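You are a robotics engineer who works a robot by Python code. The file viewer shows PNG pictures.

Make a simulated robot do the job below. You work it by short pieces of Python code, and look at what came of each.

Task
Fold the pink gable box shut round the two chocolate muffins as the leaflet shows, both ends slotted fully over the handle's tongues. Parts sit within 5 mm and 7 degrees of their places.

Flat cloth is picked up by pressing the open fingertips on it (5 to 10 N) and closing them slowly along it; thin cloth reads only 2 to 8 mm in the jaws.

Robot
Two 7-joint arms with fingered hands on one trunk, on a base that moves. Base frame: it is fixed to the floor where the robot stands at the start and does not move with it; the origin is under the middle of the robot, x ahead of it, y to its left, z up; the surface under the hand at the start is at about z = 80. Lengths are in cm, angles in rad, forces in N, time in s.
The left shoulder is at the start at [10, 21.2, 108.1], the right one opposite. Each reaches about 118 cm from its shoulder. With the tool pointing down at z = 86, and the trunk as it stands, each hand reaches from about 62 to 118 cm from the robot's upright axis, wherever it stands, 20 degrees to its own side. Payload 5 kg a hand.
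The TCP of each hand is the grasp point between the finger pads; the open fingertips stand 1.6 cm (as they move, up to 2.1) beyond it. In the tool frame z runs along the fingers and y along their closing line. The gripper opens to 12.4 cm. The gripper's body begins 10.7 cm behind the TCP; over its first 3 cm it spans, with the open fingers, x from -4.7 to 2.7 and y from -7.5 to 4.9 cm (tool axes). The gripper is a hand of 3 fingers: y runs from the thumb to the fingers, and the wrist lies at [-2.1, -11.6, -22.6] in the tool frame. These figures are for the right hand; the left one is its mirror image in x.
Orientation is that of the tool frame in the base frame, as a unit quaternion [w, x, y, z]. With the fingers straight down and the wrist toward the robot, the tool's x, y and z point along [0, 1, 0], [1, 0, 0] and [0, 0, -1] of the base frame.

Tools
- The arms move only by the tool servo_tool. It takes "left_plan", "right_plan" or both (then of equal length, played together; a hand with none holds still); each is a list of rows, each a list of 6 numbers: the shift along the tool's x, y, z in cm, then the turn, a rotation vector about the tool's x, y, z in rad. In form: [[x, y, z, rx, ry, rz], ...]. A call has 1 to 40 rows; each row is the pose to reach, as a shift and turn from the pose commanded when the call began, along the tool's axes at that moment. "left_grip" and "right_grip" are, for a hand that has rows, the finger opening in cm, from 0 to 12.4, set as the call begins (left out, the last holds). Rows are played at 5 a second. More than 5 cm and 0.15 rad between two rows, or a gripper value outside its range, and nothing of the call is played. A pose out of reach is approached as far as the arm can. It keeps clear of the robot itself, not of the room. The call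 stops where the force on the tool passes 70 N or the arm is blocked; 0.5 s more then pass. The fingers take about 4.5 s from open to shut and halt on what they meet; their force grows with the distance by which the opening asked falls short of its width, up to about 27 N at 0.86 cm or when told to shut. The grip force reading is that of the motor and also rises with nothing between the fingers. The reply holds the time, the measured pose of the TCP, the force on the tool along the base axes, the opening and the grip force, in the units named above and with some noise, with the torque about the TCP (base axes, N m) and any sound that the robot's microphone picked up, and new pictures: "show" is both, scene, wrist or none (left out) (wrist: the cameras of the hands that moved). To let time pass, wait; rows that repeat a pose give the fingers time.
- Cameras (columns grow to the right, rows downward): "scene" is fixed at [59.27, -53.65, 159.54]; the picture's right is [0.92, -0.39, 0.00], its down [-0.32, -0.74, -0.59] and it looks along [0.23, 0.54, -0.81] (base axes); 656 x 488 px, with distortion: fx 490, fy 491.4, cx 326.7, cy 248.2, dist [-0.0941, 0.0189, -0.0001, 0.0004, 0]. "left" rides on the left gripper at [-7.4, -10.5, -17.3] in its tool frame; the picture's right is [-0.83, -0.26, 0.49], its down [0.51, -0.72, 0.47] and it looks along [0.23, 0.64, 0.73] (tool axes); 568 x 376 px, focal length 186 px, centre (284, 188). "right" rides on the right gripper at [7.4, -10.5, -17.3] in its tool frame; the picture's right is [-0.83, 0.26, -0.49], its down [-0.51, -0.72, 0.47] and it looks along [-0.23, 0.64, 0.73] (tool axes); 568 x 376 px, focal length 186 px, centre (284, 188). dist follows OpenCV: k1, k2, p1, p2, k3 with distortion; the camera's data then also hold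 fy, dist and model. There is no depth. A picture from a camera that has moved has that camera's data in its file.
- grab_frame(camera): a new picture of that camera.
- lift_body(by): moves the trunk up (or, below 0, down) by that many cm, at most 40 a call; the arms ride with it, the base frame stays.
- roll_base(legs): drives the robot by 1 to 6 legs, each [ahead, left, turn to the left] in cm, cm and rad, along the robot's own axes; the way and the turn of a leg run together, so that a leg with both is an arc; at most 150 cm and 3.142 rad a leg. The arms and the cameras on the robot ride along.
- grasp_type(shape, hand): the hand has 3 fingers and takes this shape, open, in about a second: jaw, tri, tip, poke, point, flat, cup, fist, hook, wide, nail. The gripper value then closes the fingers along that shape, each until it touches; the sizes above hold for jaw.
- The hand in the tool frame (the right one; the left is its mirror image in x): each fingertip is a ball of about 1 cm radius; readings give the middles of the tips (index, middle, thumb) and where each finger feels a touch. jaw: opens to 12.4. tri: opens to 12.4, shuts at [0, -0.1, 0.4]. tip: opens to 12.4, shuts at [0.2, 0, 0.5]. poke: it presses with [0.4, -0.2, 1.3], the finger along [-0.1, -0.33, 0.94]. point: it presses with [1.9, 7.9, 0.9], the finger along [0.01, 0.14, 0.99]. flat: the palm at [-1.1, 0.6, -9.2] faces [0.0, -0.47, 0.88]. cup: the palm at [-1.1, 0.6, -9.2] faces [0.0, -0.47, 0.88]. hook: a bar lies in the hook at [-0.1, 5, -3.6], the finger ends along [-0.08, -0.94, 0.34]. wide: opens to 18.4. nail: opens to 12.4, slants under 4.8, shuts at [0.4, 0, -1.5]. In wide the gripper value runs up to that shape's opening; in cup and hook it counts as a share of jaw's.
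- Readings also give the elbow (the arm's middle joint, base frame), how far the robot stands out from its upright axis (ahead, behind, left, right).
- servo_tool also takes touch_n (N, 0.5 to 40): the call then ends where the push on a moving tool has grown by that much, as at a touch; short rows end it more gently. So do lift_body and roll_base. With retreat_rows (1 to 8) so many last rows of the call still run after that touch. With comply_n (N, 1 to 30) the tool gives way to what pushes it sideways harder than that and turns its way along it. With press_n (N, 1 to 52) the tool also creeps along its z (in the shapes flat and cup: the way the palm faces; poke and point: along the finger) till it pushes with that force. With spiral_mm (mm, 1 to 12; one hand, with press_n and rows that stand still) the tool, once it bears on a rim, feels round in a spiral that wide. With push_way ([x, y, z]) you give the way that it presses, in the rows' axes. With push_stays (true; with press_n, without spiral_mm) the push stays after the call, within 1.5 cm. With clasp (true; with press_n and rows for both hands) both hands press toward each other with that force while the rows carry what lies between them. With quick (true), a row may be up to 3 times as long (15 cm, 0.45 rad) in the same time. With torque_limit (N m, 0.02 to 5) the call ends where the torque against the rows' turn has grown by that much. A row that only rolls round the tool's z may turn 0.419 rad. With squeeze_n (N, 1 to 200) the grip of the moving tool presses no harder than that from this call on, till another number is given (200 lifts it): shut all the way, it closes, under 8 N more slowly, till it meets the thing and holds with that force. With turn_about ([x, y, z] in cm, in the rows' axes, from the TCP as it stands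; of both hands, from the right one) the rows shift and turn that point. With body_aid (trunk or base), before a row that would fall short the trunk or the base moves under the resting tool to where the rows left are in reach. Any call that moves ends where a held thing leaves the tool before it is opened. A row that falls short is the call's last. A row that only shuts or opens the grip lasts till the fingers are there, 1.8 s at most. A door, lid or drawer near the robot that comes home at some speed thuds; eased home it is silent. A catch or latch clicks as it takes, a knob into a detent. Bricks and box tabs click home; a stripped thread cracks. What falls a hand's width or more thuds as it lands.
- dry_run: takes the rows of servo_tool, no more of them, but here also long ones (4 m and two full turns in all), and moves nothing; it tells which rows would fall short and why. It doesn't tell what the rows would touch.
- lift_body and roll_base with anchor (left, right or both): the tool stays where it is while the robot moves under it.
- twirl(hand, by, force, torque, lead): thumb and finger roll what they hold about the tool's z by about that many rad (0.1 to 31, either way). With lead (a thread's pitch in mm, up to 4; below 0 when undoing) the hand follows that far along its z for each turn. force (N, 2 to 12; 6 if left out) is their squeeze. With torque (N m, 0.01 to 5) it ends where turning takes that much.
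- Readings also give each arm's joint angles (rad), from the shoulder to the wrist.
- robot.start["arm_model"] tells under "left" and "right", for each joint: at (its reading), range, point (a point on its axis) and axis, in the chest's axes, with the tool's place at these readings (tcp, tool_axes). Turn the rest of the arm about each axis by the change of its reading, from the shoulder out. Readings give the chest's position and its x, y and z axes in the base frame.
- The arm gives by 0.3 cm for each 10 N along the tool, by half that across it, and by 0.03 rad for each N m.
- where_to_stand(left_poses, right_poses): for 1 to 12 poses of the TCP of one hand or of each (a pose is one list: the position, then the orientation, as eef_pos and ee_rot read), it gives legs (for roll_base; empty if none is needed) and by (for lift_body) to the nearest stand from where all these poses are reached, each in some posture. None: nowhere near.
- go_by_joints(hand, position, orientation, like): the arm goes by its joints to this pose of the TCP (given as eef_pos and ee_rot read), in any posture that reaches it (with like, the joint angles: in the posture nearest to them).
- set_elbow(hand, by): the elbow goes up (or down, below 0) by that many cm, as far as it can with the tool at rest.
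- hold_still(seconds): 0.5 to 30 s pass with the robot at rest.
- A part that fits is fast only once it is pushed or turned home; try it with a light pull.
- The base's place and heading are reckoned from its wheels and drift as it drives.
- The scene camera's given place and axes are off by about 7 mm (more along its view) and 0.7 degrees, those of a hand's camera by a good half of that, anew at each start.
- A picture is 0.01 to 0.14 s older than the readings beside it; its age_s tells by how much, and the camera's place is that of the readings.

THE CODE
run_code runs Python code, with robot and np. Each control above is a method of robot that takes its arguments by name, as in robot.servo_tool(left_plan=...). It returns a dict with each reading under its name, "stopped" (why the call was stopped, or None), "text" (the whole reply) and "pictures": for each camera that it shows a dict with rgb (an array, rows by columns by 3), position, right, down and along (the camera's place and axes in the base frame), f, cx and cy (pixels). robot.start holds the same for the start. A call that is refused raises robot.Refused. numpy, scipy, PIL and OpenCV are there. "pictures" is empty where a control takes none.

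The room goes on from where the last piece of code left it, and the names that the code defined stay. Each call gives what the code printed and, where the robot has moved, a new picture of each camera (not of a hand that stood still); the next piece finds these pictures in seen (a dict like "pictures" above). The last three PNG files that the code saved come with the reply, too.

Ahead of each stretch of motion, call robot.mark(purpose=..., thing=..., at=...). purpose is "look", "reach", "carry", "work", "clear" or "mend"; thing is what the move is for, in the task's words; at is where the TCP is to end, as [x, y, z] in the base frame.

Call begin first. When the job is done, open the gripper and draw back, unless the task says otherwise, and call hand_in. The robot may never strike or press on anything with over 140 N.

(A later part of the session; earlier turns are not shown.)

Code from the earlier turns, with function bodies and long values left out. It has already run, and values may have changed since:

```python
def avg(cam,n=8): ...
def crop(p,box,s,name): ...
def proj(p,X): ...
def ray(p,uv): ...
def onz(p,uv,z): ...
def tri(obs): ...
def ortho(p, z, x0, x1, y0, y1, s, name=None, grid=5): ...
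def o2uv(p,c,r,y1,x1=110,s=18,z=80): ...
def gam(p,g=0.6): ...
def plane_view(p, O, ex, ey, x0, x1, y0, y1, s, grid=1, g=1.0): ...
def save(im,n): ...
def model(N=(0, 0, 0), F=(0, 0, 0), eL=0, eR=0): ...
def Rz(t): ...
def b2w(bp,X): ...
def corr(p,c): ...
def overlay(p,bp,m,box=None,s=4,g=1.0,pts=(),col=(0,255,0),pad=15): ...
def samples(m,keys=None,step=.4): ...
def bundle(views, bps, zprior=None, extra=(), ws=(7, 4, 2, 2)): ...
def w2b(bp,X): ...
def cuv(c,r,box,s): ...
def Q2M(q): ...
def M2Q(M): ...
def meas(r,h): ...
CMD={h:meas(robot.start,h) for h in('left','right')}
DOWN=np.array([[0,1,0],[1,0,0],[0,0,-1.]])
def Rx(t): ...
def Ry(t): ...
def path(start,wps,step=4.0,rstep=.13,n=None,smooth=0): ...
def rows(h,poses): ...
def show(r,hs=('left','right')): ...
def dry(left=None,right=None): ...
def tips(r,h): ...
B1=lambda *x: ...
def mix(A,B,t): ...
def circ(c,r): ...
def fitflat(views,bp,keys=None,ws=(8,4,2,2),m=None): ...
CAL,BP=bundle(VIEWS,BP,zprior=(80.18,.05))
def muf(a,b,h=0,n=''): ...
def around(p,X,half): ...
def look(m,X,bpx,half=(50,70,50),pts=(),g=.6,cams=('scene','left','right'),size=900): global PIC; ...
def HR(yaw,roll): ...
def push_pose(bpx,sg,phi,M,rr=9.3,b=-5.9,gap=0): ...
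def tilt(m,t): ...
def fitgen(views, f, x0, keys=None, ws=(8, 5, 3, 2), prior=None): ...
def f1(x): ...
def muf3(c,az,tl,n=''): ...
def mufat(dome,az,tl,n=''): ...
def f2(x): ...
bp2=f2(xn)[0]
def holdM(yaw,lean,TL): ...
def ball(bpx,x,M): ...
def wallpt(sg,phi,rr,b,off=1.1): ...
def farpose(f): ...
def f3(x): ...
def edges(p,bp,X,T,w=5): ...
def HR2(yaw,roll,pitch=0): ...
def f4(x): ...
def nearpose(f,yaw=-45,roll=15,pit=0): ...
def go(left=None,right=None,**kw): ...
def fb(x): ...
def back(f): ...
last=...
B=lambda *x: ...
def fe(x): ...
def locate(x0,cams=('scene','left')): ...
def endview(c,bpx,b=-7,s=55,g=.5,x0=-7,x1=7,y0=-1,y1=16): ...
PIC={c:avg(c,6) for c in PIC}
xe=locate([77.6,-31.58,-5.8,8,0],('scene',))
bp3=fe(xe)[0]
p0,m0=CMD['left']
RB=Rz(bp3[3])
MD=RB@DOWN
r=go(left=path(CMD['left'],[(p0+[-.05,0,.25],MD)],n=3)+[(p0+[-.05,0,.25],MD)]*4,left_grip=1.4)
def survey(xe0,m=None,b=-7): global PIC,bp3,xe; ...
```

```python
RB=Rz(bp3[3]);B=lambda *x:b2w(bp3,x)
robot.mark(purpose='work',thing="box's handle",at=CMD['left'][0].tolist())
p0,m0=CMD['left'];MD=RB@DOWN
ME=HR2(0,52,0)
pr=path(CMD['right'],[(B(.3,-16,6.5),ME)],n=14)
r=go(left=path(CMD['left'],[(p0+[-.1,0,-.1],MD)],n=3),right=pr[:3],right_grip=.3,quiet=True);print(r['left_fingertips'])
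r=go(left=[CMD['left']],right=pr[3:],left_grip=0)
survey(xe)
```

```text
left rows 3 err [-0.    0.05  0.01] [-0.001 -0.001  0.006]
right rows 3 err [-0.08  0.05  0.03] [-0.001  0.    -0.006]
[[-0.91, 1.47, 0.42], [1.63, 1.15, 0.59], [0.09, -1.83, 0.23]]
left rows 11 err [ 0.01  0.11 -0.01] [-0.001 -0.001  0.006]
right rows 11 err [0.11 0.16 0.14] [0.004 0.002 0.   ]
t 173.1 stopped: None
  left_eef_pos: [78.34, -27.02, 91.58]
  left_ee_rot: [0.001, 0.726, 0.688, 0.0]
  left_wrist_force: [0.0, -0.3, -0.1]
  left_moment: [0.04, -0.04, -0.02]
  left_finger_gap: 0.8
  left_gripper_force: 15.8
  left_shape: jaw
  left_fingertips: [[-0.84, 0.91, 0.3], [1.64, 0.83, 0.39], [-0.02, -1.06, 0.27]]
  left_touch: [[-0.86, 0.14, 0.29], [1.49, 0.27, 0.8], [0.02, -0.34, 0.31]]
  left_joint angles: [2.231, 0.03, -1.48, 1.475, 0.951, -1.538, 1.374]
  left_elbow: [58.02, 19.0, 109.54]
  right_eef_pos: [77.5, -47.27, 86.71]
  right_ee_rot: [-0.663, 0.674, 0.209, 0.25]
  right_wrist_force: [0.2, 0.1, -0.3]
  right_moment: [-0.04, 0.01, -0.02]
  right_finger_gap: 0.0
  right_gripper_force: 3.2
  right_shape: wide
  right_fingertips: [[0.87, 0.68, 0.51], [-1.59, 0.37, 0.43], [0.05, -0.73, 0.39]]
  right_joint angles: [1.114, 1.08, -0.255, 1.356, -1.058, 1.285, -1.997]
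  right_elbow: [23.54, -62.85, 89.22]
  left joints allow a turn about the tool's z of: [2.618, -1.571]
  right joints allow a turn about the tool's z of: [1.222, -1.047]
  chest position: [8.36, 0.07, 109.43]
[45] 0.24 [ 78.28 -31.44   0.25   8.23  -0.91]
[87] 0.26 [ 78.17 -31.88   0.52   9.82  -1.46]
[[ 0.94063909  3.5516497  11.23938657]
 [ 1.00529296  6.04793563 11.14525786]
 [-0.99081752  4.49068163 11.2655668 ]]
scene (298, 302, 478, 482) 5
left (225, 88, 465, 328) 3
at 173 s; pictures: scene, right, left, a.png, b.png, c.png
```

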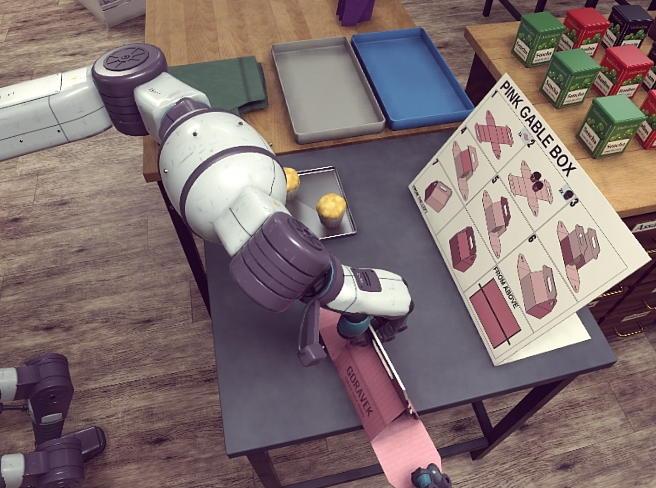

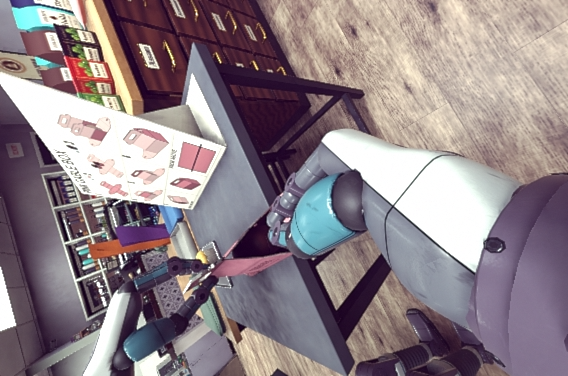

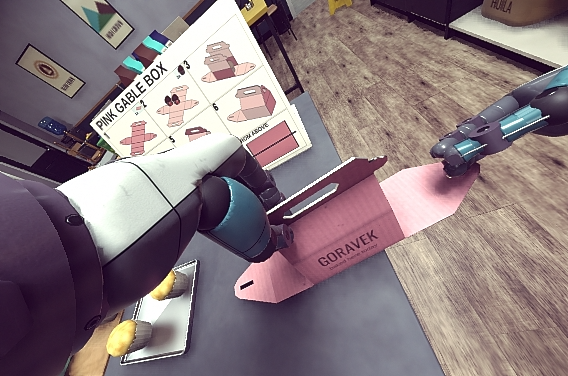

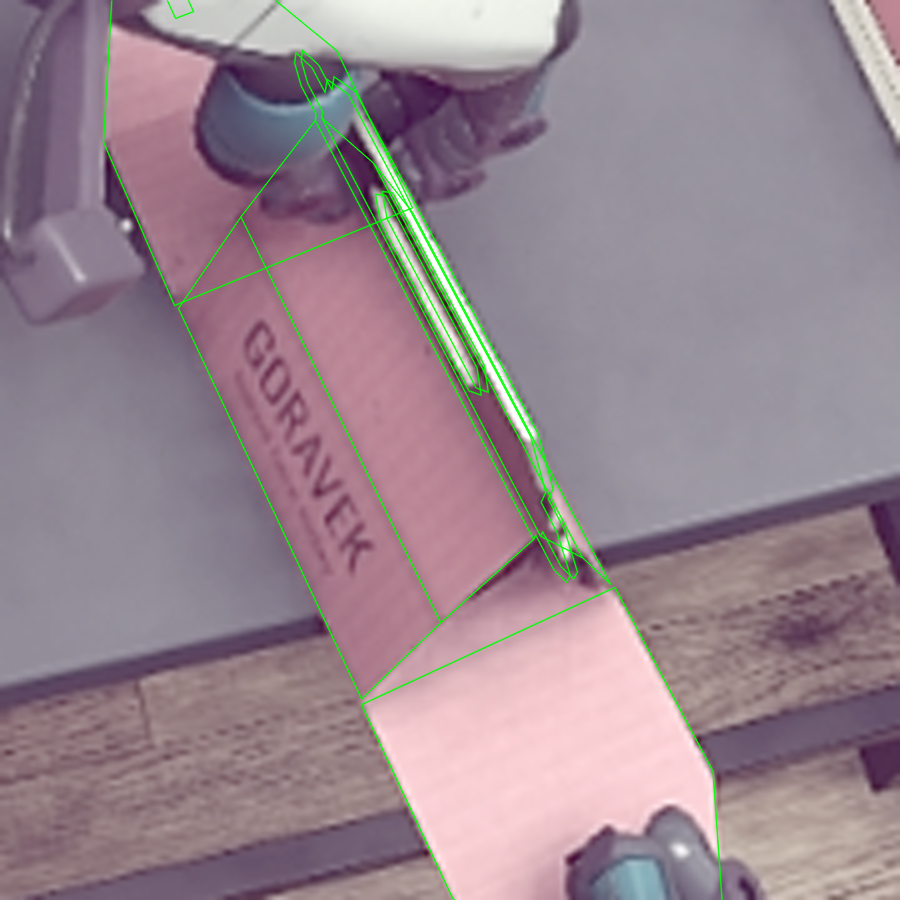

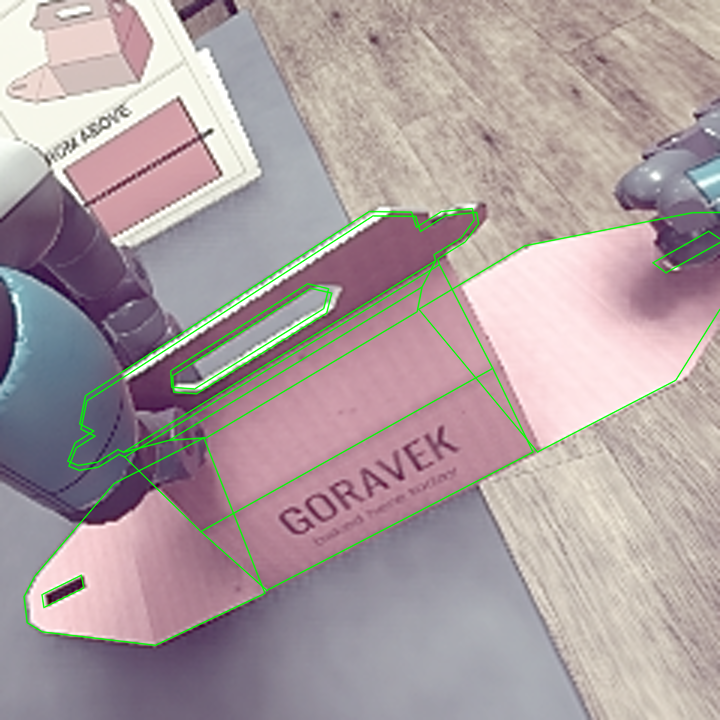

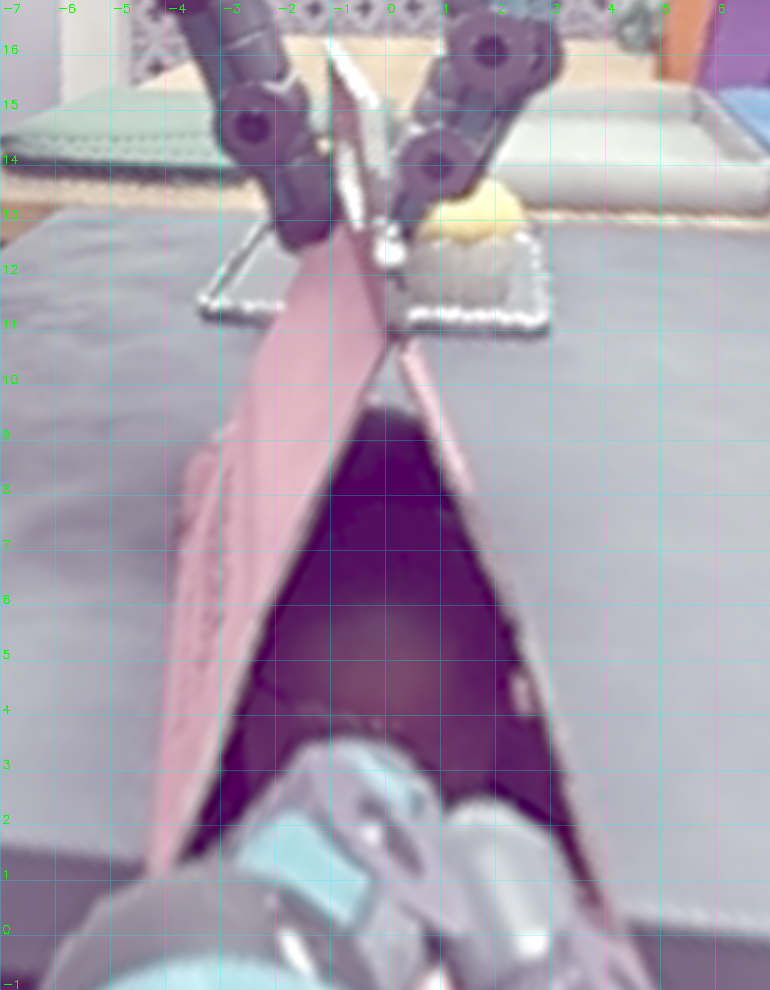

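```python
r=go(left=[CMD['left']]*5,press_n=6,push_stays=True)
PIC={c:avg(c,5) for c in PIC};xe=locate(xe,('scene',));bp3=fe(xe)[0];RB=Rz(bp3[3]);ev=endview('right',bp3,y1=17)
MI=HR2(0,0,20);pi_=B(0,-10,7.0)
d=dry(right=[(pi_,MI),(B(0,-7,6.1),MI)])
if 'every row' in d['text']: r=go(right=path(CMD['right'],[(pi_,MI)],rstep=.11))
print(w2b(bp3,tips(r,'right')))
survey(xe);save(ev,'c.png')
```

```text
left rows 5 err [-0.1   0.02 -0.28] [-0.002 -0.004  0.006]
t 174.2 stopped: None
  left_eef_pos: [78.23, -27.11, 91.31]
  left_ee_rot: [0.002, 0.726, 0.688, 0.001]
  left_wrist_force: [-2.2, -0.5, 4.9]
  left_mean force: [-1.85, 0.33, 4.44]
  left_still pressing with: 6
  left_moment: [0.04, -0.04, 0.0]
  left_finger_gap: 0.82
  left_gripper_force: 16.3
  left_shape: jaw
  left_fingertips: [[-0.77, 0.78, 0.22], [1.63, 0.86, 0.25], [-0.01, -1.18, 0.22]]
  left_touch: [[-0.75, 0.06, 0.3], [1.45, 0.16, 0.98], [0.1, -0.43, 0.24]]
  left_joint angles: [2.227, 0.03, -1.48, 1.477, 0.948, -1.538, 1.375]
  left_elbow: [58.22, 18.55, 109.84]
  left joints allow a turn about the tool's z of: [2.618, -1.571]
  chest position: [8.25, -0.03, 109.5]
[42] 0.06 [ 78.3  -31.58   0.1    8.22  -1.01]
every row is in reach
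right fingertips at the last pose, as now bent (base frame): [[78.9, -37.7, 87.0], [78.8, -38.5, 84.6], [77.4, -38.2, 86.1]]
right rows 9 err [-0.05  0.31  0.21] [ 0.001  0.    -0.002]
t 176.5 stopped: None
  right_eef_pos: [78.26, -41.2, 87.28]
  right_ee_rot: [-0.406, 0.579, 0.579, 0.406]
  right_wrist_force: [0.1, -0.4, -0.5]
  right_moment: [0.01, 0.02, 0.03]
  right_finger_gap: 0.0
  right_gripper_force: 2.7
  right_shape: wide
  right_fingertips: [[0.87, 0.68, 0.51], [-1.54, 0.54, 0.49], [-0.07, -0.82, 0.23]]
  right_joint angles: [1.005, 0.923, -0.051, 1.499, -1.164, 1.072, -2.841]
  right_elbow: [23.72, -59.12, 82.39]
  right joints allow a turn about the tool's z of: [2.443, -0.175]
  chest position: [8.26, -0.04, 109.5]
[[ 0.63370087 -8.90680653  7.85944794]
 [ 0.49138743 -9.75200318  5.58596482]
 [-0.87692937 -9.49159171  7.06604587]]
[32] 0.09 [ 78.37 -31.56  -0.08   8.12  -1.3 ]
[68] 0.27 [ 78.19 -31.78   0.16   8.54  -0.45]
[[ 0.64249067  3.64594638 11.01198566]
 [ 0.85628786  6.05317165 10.97581372]
 [-1.28489368  4.51844832 10.99863682]]
scene (299, 302, 479, 482) 5
left (225, 85, 465, 325) 3
at 176 s; pictures: scene, right, a.png, b.png, c.png
```

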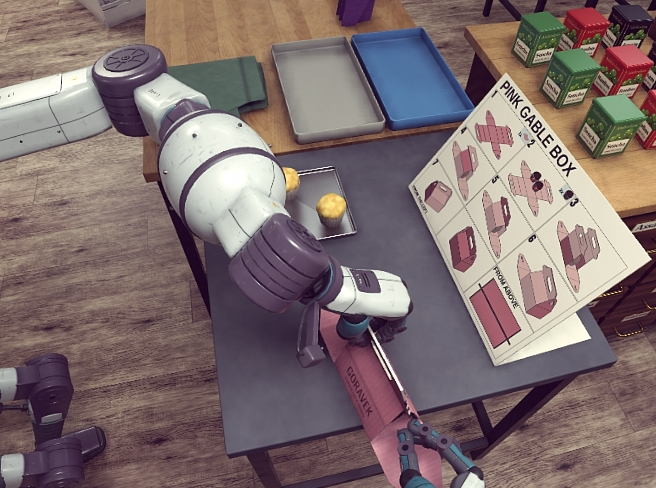

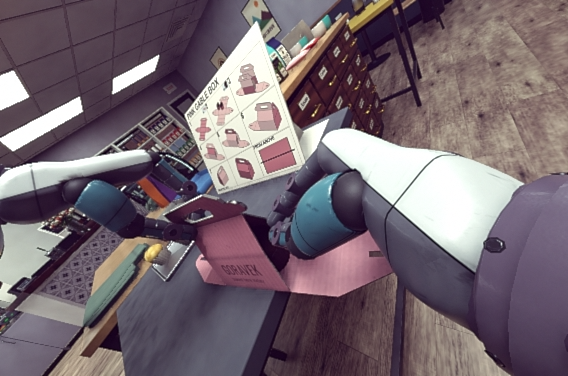

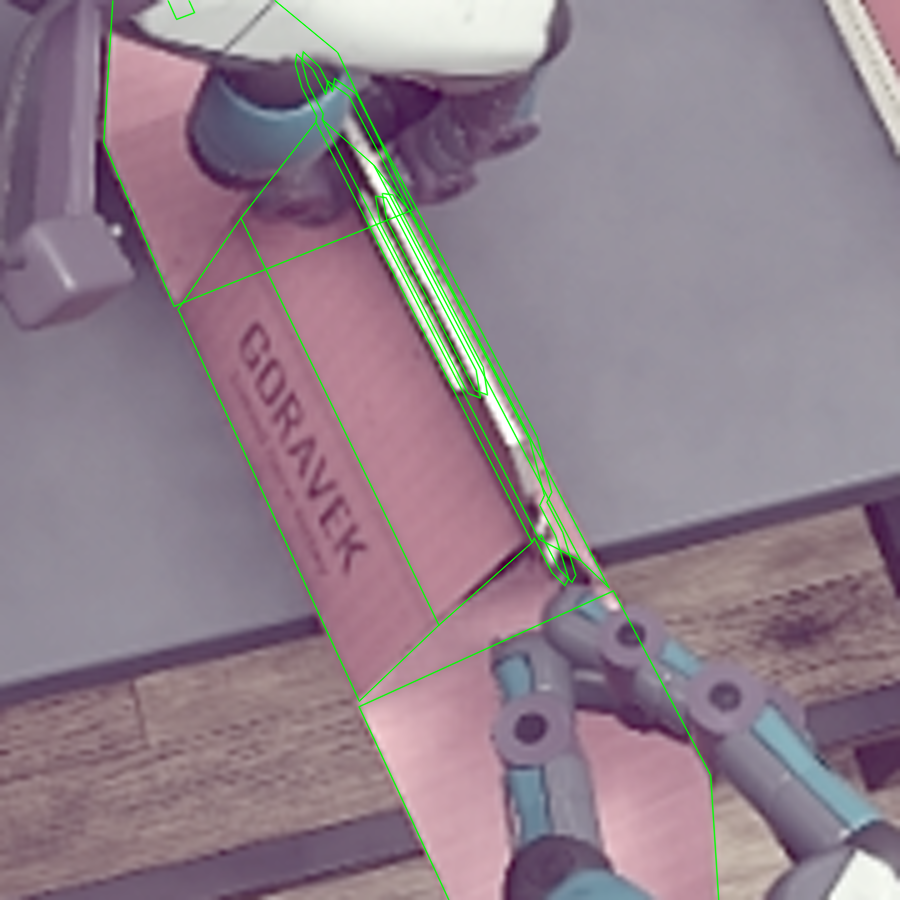

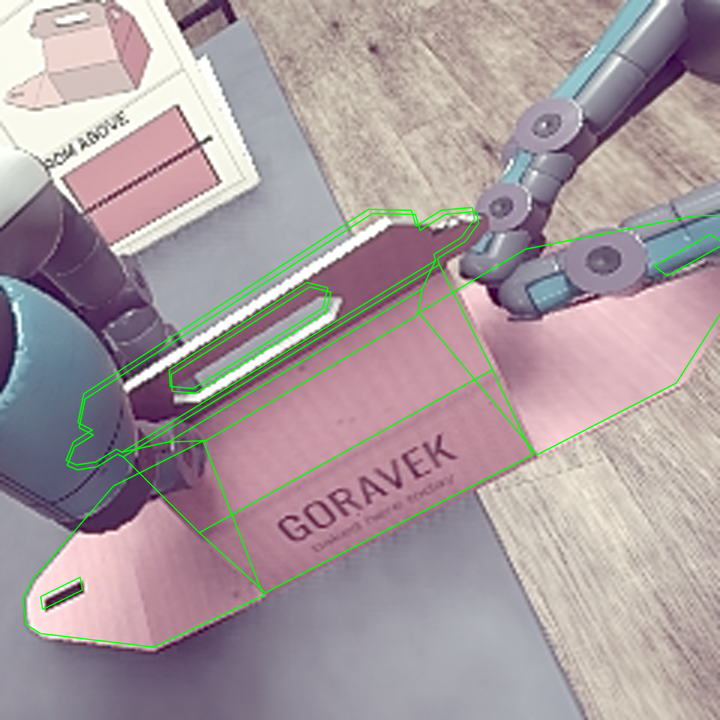

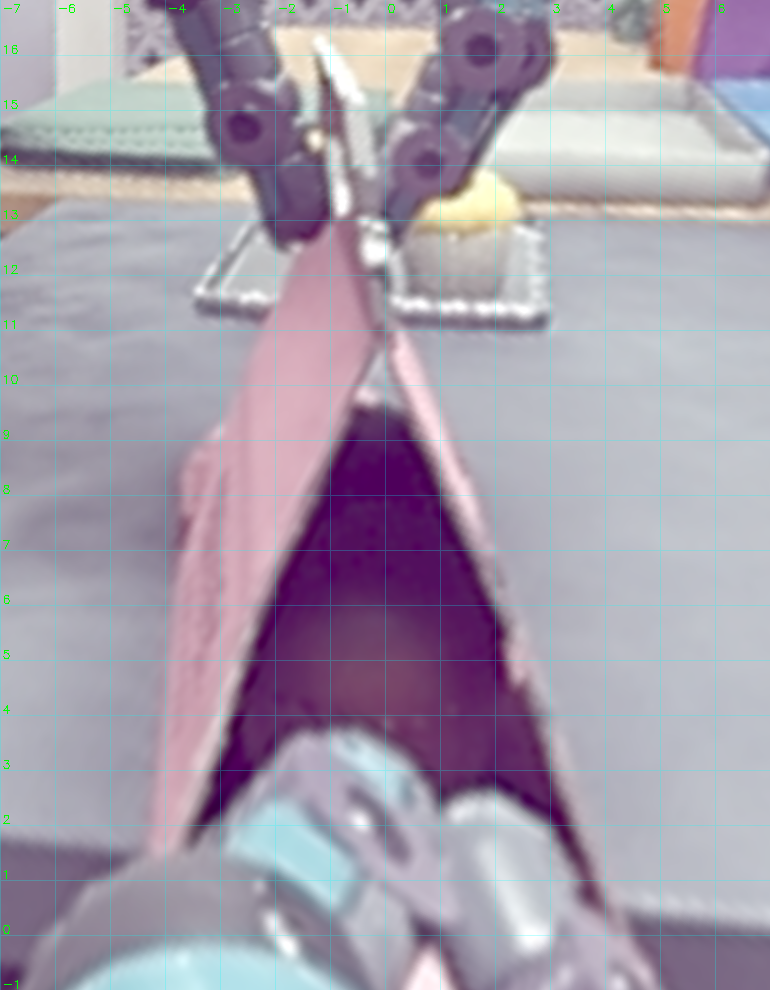

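```python
p0,m0=CMD['right'];pin=p0+RB@[-.05,2.75,-1.15]
robot.mark(purpose='work',thing="box's roof creases",at=pin.tolist())
r=go(right=path(CMD['right'],[(p0+RB@[-.05,1.2,-1.0],m0,.6),(pin,m0,.3)]),touch_n=5);show(r,['left'])
print(w2b(bp3,tips(r,'right')))
look(model(N=(110,114,90),F=(110,114,90),eL=xe[3]),[0,-6,6],bp3,half=(60,70,90),g=.5)
```

```text
right rows 8 err [-0.11 -0.14  0.08] [ 0.003  0.006 -0.003]
t 178.6 stopped: None
  right_eef_pos: [78.15, -38.9, 86.0]
  right_ee_rot: [-0.408, 0.58, 0.577, 0.405]
  right_wrist_force: [-0.3, -3.5, 0.6]
  right_moment: [0.05, 0.0, -0.03]
  right_finger_gap: 0.0
  right_gripper_force: 11.8
  right_shape: wide
  right_fingertips: [[0.89, 0.47, 0.5], [-1.63, 0.43, 0.48], [-0.09, -0.79, 0.26]]
  right_joint angles: [0.984, 0.906, -0.065, 1.541, -1.189, 1.03, -2.82]
  right_elbow: [23.16, -58.39, 81.47]
  right joints allow a turn about the tool's z of: [2.618, -0.175]
  chest position: [8.27, -0.06, 109.5]
t 178.6 stopped: None
  left_eef_pos: [78.34, -26.96, 91.24]
  left_ee_rot: [0.002, 0.725, 0.689, 0.001]
  left_wrist_force: [-0.6, 1.2, 4.9]
  left_still pressing with: 6
  left_moment: [0.01, -0.03, 0.08]
  left_finger_gap: 0.67
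  left_gripper_force: 16.0
  left_shape: jaw
  left_fingertips: [[-0.88, 0.79, 0.36], [1.54, 0.78, 0.35], [0.04, -1.17, 0.15]]
  left_touch: [[-0.9, 0.15, 0.47], [1.12, 0.17, 1.11], [0.17, -0.47, 0.28]]
  left_joint angles: [2.225, 0.031, -1.48, 1.477, 0.946, -1.538, 1.377]
  left_elbow: [57.77, 19.27, 109.56]
  right joints allow a turn about the tool's z of: [2.618, -0.175]
  chest position: [8.27, -0.06, 109.5]
[[ 0.26244124 -6.6151225   6.59228789]
 [ 0.20842638 -7.49362082  4.21326974]
 [-1.01044885 -7.17708172  5.75372435]]
scene (337, 353, 457, 473) 7
left (298, 126, 438, 266) 6
right (182, 137, 362, 317) 5
at 179 s; pictures: scene, right, a.png, b.png, c.png
```

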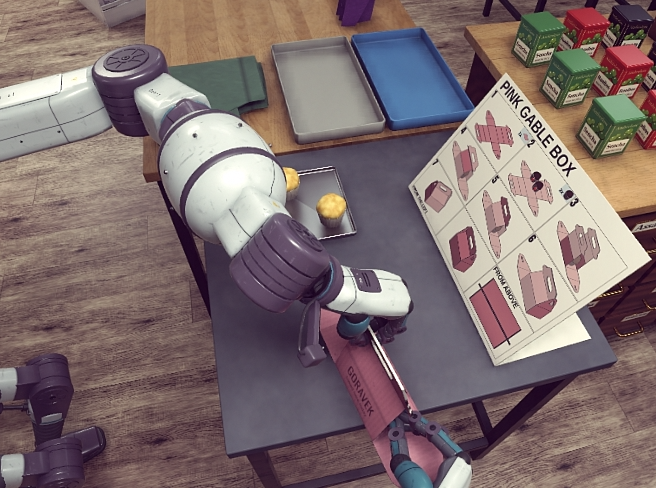

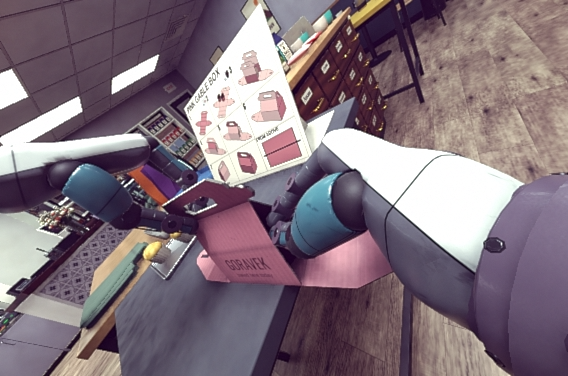

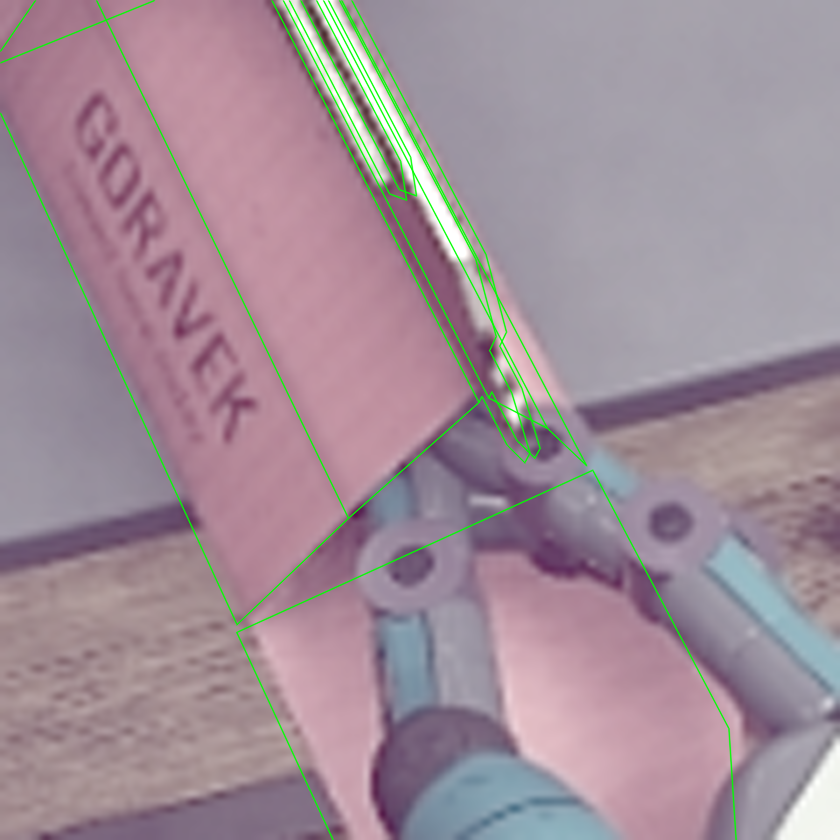

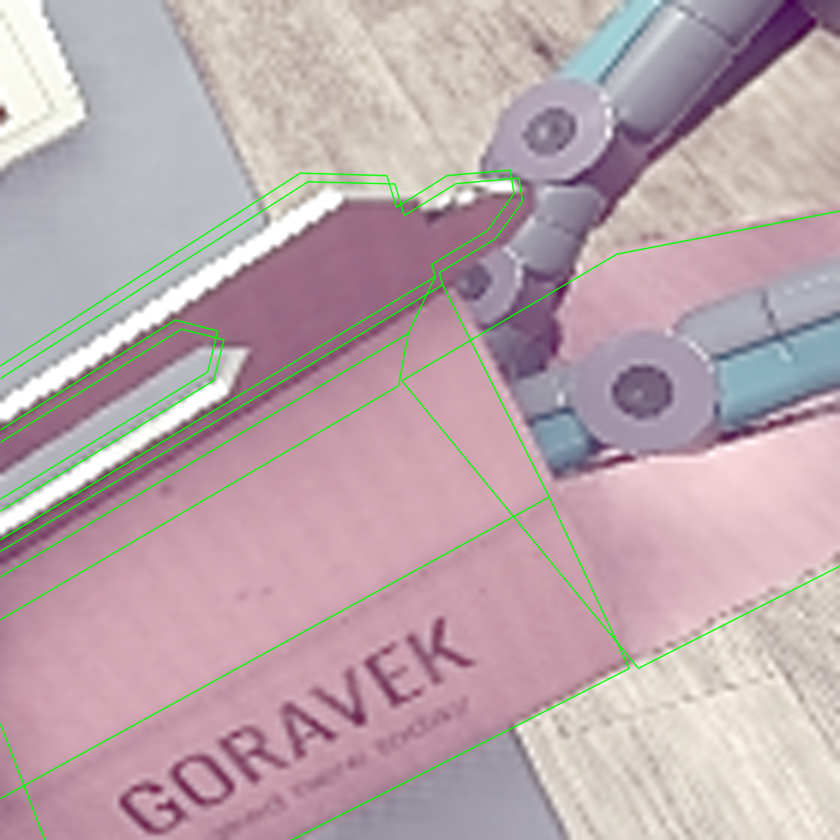

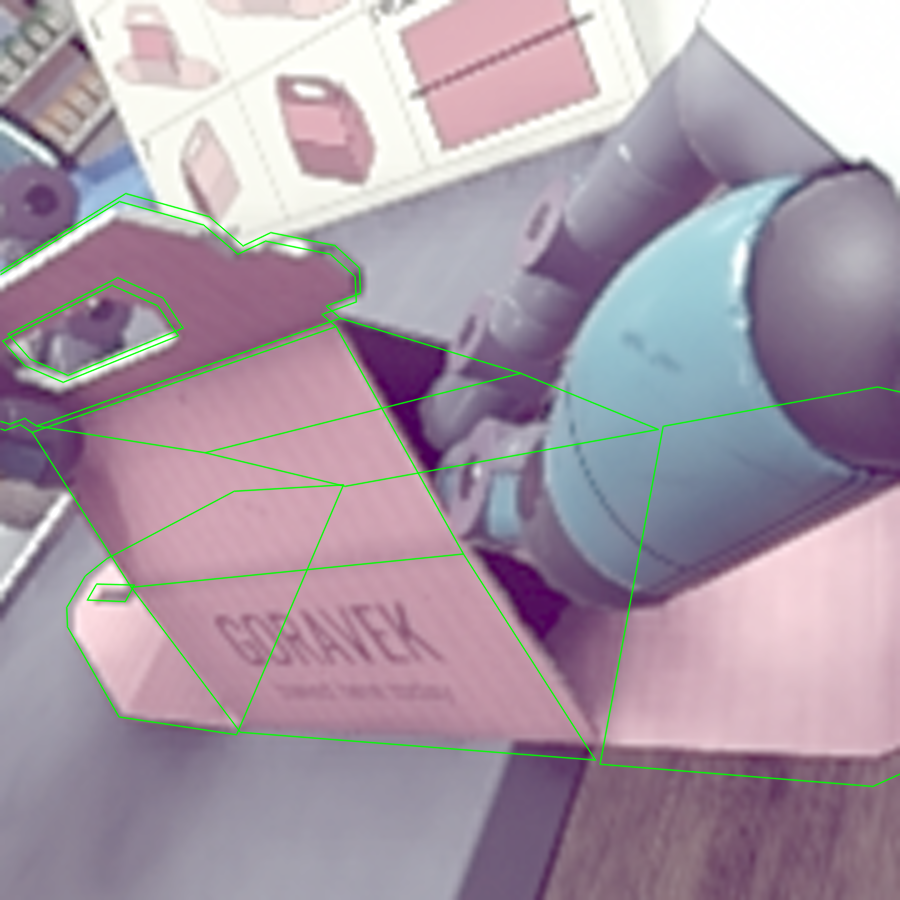

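```python
r=go(right=[CMD['right']]*5,right_grip=1.3);show(r,['left'])
print(w2b(bp3,tips(r,'right')))
look(model(N=(102,124,90),F=(102,124,90),eL=xe[3]),[0,-3,6],bp3,half=(80,110,120),g=.5)
```

```text
right rows 5 err [-0.12 -0.08  0.09] [ 0.004  0.006 -0.006]
t 180.7 stopped: None
  right_eef_pos: [78.14, -38.84, 86.01]
  right_ee_rot: [-0.408, 0.581, 0.576, 0.406]
  right_wrist_force: [0.4, -3.5, -0.2]
  right_mean force: [-0.94, -4.35, -0.68]
  right_moment: [0.01, 0.03, -0.08]
  right_finger_gap: 1.29
  right_gripper_force: 3.1
  right_shape: wide
  right_fingertips: [[0.81, 1.23, 0.29], [-1.44, 1.41, 0.45], [-0.02, -0.87, 0.14]]
  right_touch: [[1.43, 2.33, 0.07], -, [0.64, -1.91, 0.25]]
  right_joint angles: [0.983, 0.906, -0.065, 1.541, -1.19, 1.028, -2.819]
  right_elbow: [23.16, -58.39, 81.47]
  right joints allow a turn about the tool's z of: [2.618, -0.175]
  chest position: [8.29, -0.05, 109.5]
t 180.7 stopped: None
  left_eef_pos: [78.37, -26.85, 91.34]
  left_ee_rot: [0.002, 0.725, 0.689, 0.001]
  left_wrist_force: [0.4, 2.3, 5.8]
  left_mean force: [0.22, 3.38, 5.87]
  left_still pressing with: 6
  left_moment: [0.0, -0.02, 0.05]
  left_finger_gap: 0.6
  left_gripper_force: 15.6
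  left_shape: jaw
  left_fingertips: [[-0.88, 0.79, 0.36], [1.54, 0.78, 0.35], [0.06, -1.14, 0.3]]
  left_touch: [[-0.94, 0.11, 0.39], [1.0, 0.3, 1.13], [0.14, -0.36, 0.5]]
  left_joint angles: [2.225, 0.031, -1.48, 1.475, 0.946, -1.539, 1.375]
  left_elbow: [57.77, 19.27, 109.56]
  right joints allow a turn about the tool's z of: [2.618, -0.175]
  chest position: [8.29, -0.05, 109.5]
[[ 1.01925111 -6.78526091  6.59375847]
 [ 1.18475835 -7.39916529  4.40690452]
 [-1.10007655 -7.20367504  5.87202934]]
scene (308, 314, 468, 474) 5
left (239, 97, 459, 317) 4
right (135, 109, 375, 349) 3
at 181 s; pictures: scene, right, a.png, b.png, c.png
```

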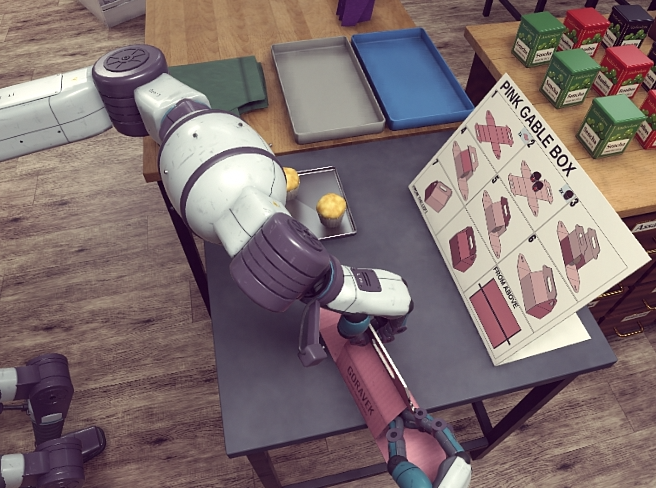

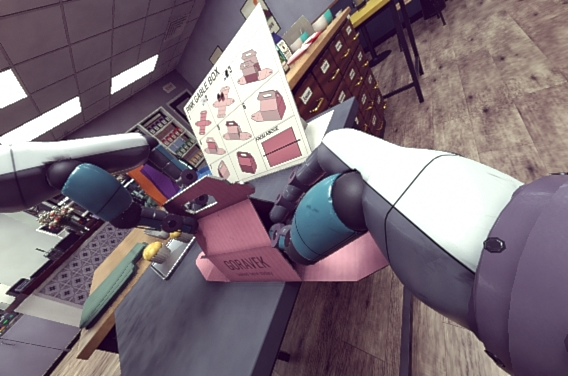

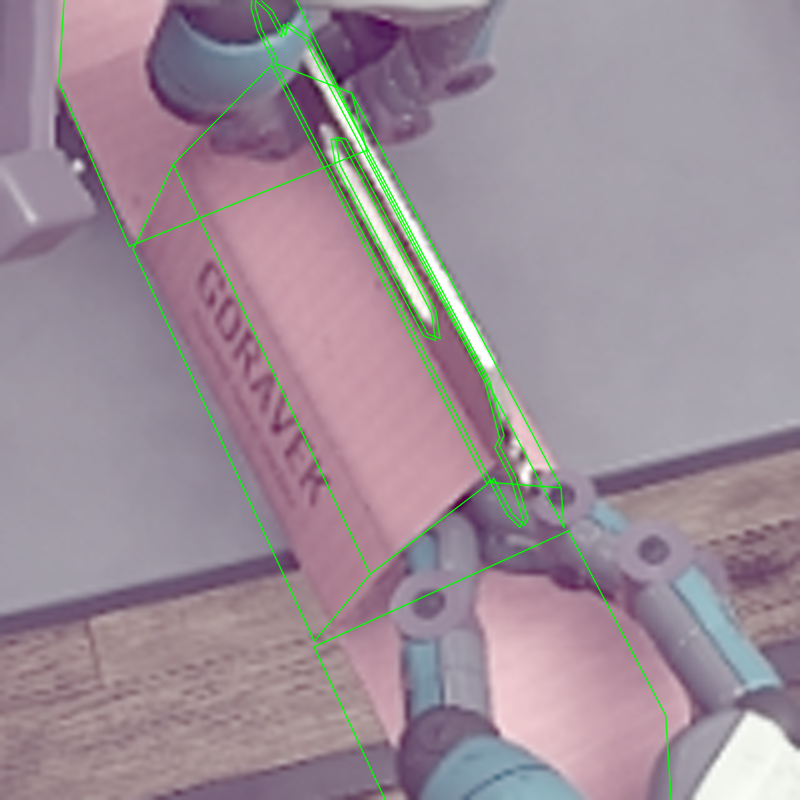

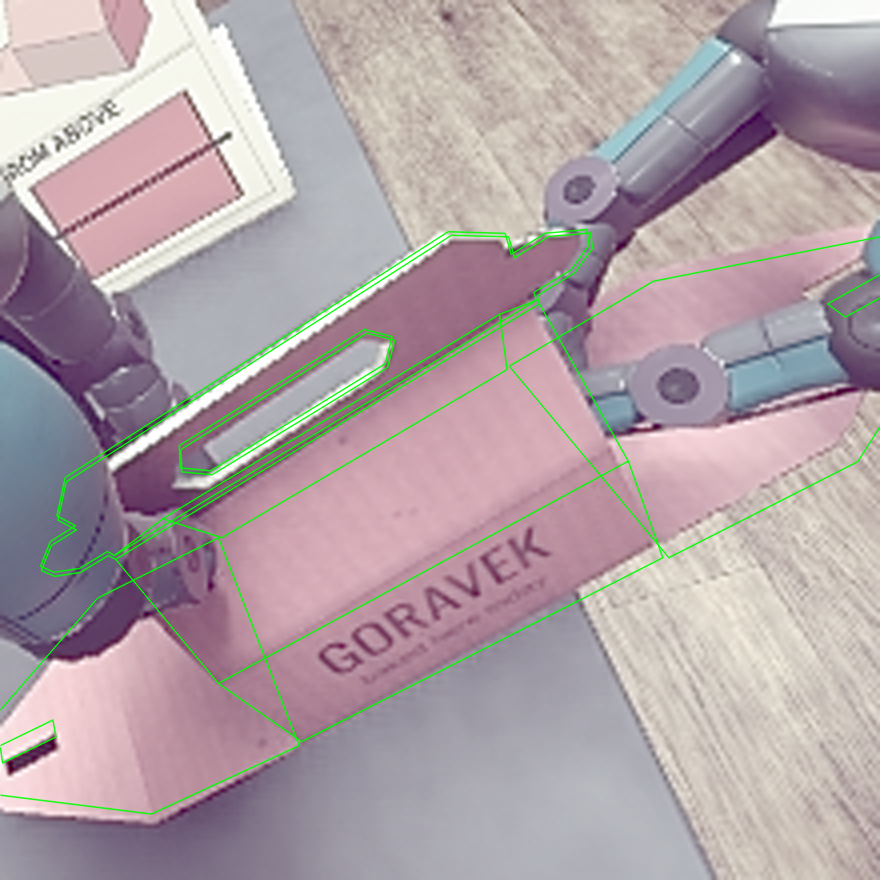

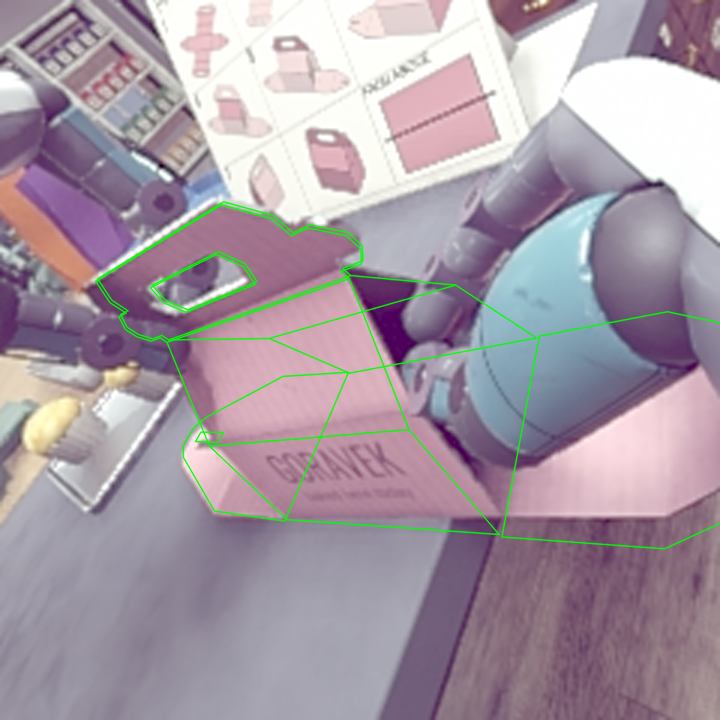

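```python
CMD['left']=meas(last,'left');p0,m0=CMD['left']
r=go(left=path(CMD['left'],[(p0+[0,0,-.6],m0)],n=5),right=[CMD['right']],right_grip=2.2,touch_n=18)
print(w2b(bp3,tips(r,'right')))
PIC={c:avg(c,5) for c in PIC};xe=locate([78.5,-31.4,2.5,8,0],('scene',));locate(xe,('left',));bp3=fe(xe)[0]
look(model(N=(100,127,90),F=(100,127,90),eL=xe[3]),[0,-3,6],bp3,half=(80,110,120),g=.5)
```

```text
left rows 5 err [0.05 0.09 0.14] [ 0.006 -0.     0.   ]
right rows 5 err [-0.14 -0.25  0.03] [ 0.003  0.006 -0.003]
t 182.2 stopped: None
  left_eef_pos: [78.42, -26.76, 90.88]
  left_ee_rot: [0.0, 0.725, 0.689, 0.003]
  left_wrist_force: [-0.4, 6.1, 10.2]
  left_moment: [0.17, -0.08, 0.02]
  left_finger_gap: 0.52
  left_gripper_force: 8.1
  left_shape: jaw
  left_fingertips: [[-0.92, 0.69, 0.42], [1.54, 0.78, 0.35], [0.03, -1.35, 0.33]]
  left_touch: [[-1.05, 0.01, 0.36], [0.94, 0.4, 1.5], [0.07, -0.67, 0.7]]
  left_joint angles: [2.222, 0.031, -1.482, 1.477, 0.939, -1.539, 1.375]
  left_elbow: [58.25, 19.18, 109.5]
  right_eef_pos: [78.12, -39.01, 85.95]
  right_ee_rot: [-0.408, 0.58, 0.577, 0.405]
  right_wrist_force: [-0.3, -6.4, -3.4]
  right_moment: [0.05, 0.05, 0.0]
  right_finger_gap: 2.41
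  right_gripper_force: 0.0
  right_shape: wide
  right_fingertips: [[0.86, 2.11, 0.61], [-1.48, 2.17, 0.55], [-0.02, -2.25, 0.38]]
  right_touch: [[1.55, 2.97, 0.26], -, [0.59, -3.21, 0.49]]
  right_joint angles: [0.984, 0.906, -0.065, 1.538, -1.187, 1.031, -2.822]
  right_elbow: [23.16, -58.39, 81.47]
  left joints allow a turn about the tool's z of: [2.618, -1.571]
  right joints allow a turn about the tool's z of: [2.618, -0.175]
  chest position: [8.27, -0.04, 109.5]
[[ 1.88250132 -6.63137365  6.46628493]
 [ 1.93020801 -7.4863156   4.27074929]
 [-2.50975477 -7.1508419   5.73743843]]
[23] 0.19 [ 78.76 -31.62   2.62   7.51   0.15]
[66] 0.13 [ 78.81 -31.25   2.58   6.04  -0.2 ]
scene (311, 313, 471, 473) 5
left (235, 94, 455, 314) 4
right (137, 106, 377, 346) 3
at 183 s; pictures: scene, right, left, a.png, b.png, c.png
```

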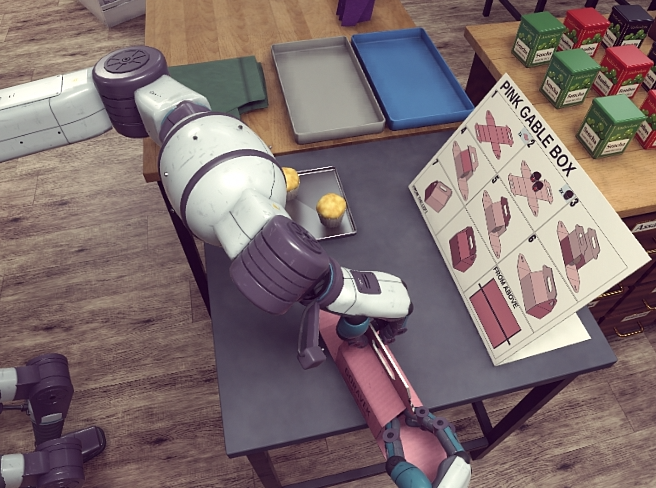

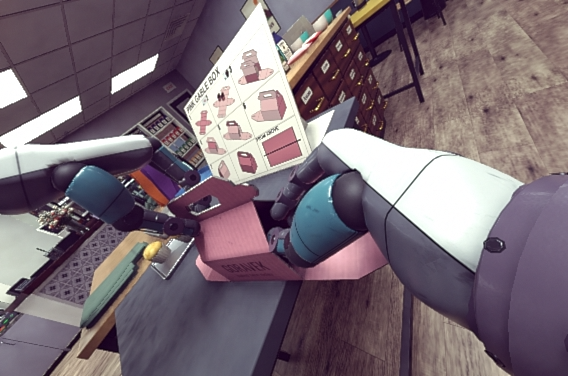

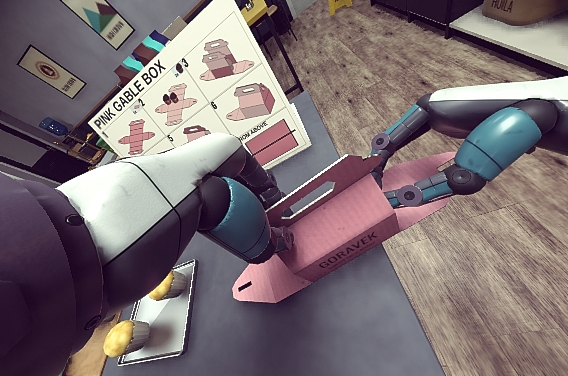

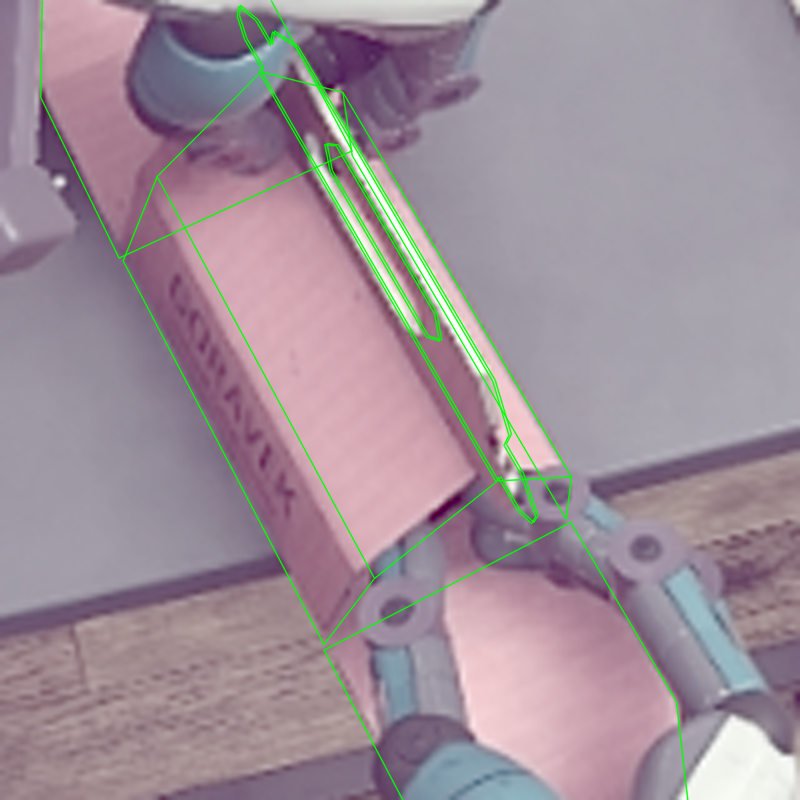

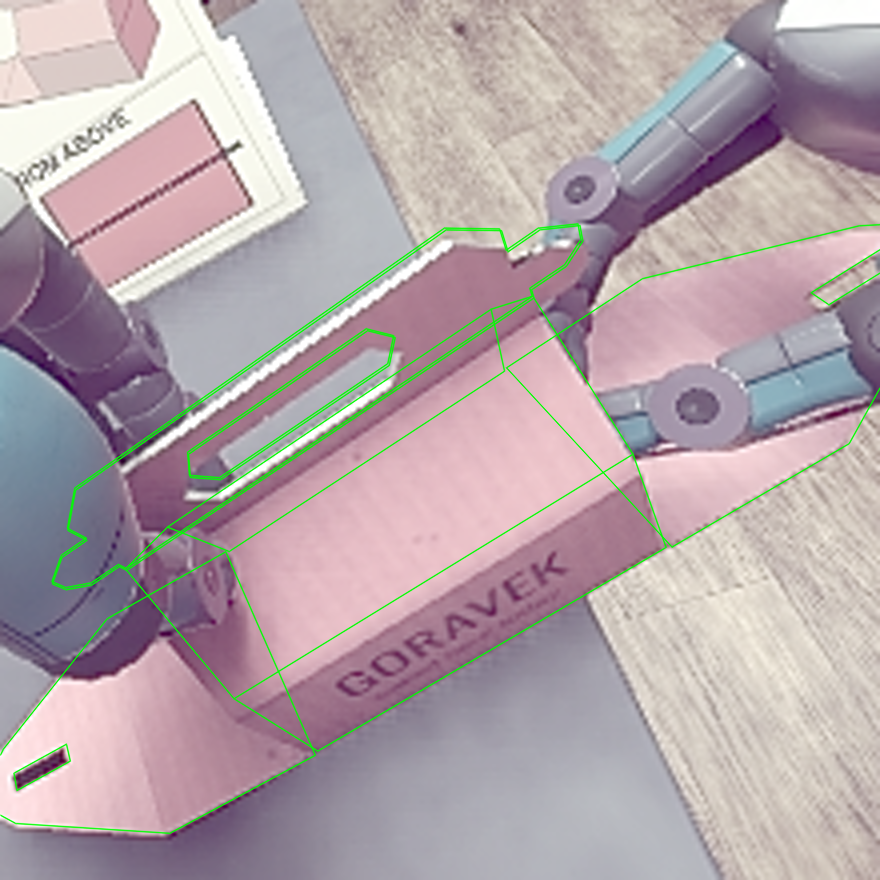

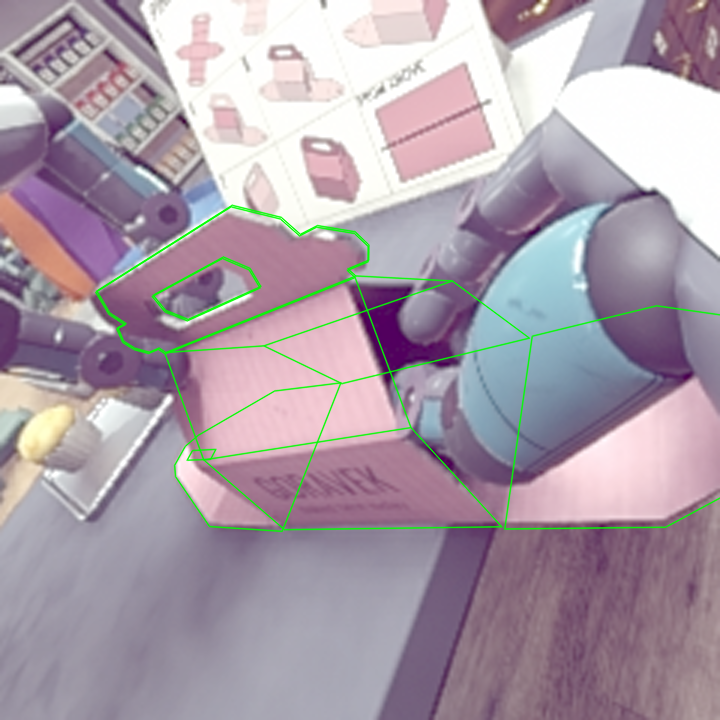

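```python
RB=Rz(bp3[3]);ME=HR2(0,52,0);pe=B(.6,-24.5,3.0)
p0,m0=CMD['left'];q0,n0=CMD['right']
robot.mark(purpose='reach',thing="box's right end",at=pe.tolist())
pr=path(CMD['right'],[(q0+RB@[0,-1.2,0],n0,.4),(q0+RB@[0,-5,0],n0,1.5),(B(.5,-19,6),mix(n0,ME,.8),2.2),(pe,ME,2)],smooth=1)
r=go(left=path(CMD['left'],[(p0+[.25,-.1,-.3],m0)],n=6),right=pr,squeeze_n=20)
survey(xe,model(N=(97,131,90),F=(97,131,90),eL=8))
```

```text
left rows 15 err [-0.23 -0.18  0.39] [-0.001 -0.001 -0.003]
right rows 15 err [-0.07  0.17  0.16] [ 0.001 -0.004 -0.005]
t 187.3 stopped: None
  left_eef_pos: [78.39, -27.13, 90.83]
  left_ee_rot: [0.003, 0.726, 0.688, 0.001]
  left_wrist_force: [-1.3, 2.7, 14.6]
  left_moment: [0.04, 0.01, -0.04]
  left_finger_gap: 0.8
  left_gripper_force: 5.3
  left_shape: jaw
  left_fingertips: [[-0.92, 1.09, 0.31], [1.54, 0.78, 0.35], [0.08, -1.45, 0.27]]
  left_touch: [-, [0.9, 0.45, 1.54], [0.19, -0.83, 0.76]]
  left_joint angles: [2.218, 0.026, -1.482, 1.468, 0.939, -1.532, 1.372]
  left_elbow: [57.71, 18.83, 109.49]
  right_eef_pos: [80.4, -55.74, 83.26]
  right_ee_rot: [0.673, -0.663, -0.245, -0.218]
  right_wrist_force: [0.7, -0.1, -0.1]
  right_moment: [0.02, 0.02, 0.03]
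  right_finger_gap: 2.33
  right_gripper_force: 0.1
  right_shape: wide
  right_fingertips: [[0.78, 2.15, 0.48], [-1.48, 2.17, 0.55], [-0.06, -2.21, 0.33]]
  right_joint angles: [1.419, 0.948, -0.372, 0.846, -1.143, 1.597, -2.288]
  right_elbow: [32.89, -59.45, 89.96]
  left joints allow a turn about the tool's z of: [2.618, -1.396]
  right joints allow a turn about the tool's z of: [0.698, -0.698]
  chest position: [8.2, 0.02, 109.51]
[52] 0.1 [ 78.99 -31.41   2.59   7.58   0.03]
[102] 0.17 [ 78.71 -31.51   2.86   7.71  -1.12]
[[ 0.59018718  3.30398477 10.48077247]
 [ 0.52450274  5.79837839 10.43210587]
 [-1.85441876  4.55809454 10.50369031]]
scene (303, 299, 483, 479) 5
left (221, 81, 461, 321) 3
at 187 s; pictures: scene, right, a.png, b.png, c.png
```

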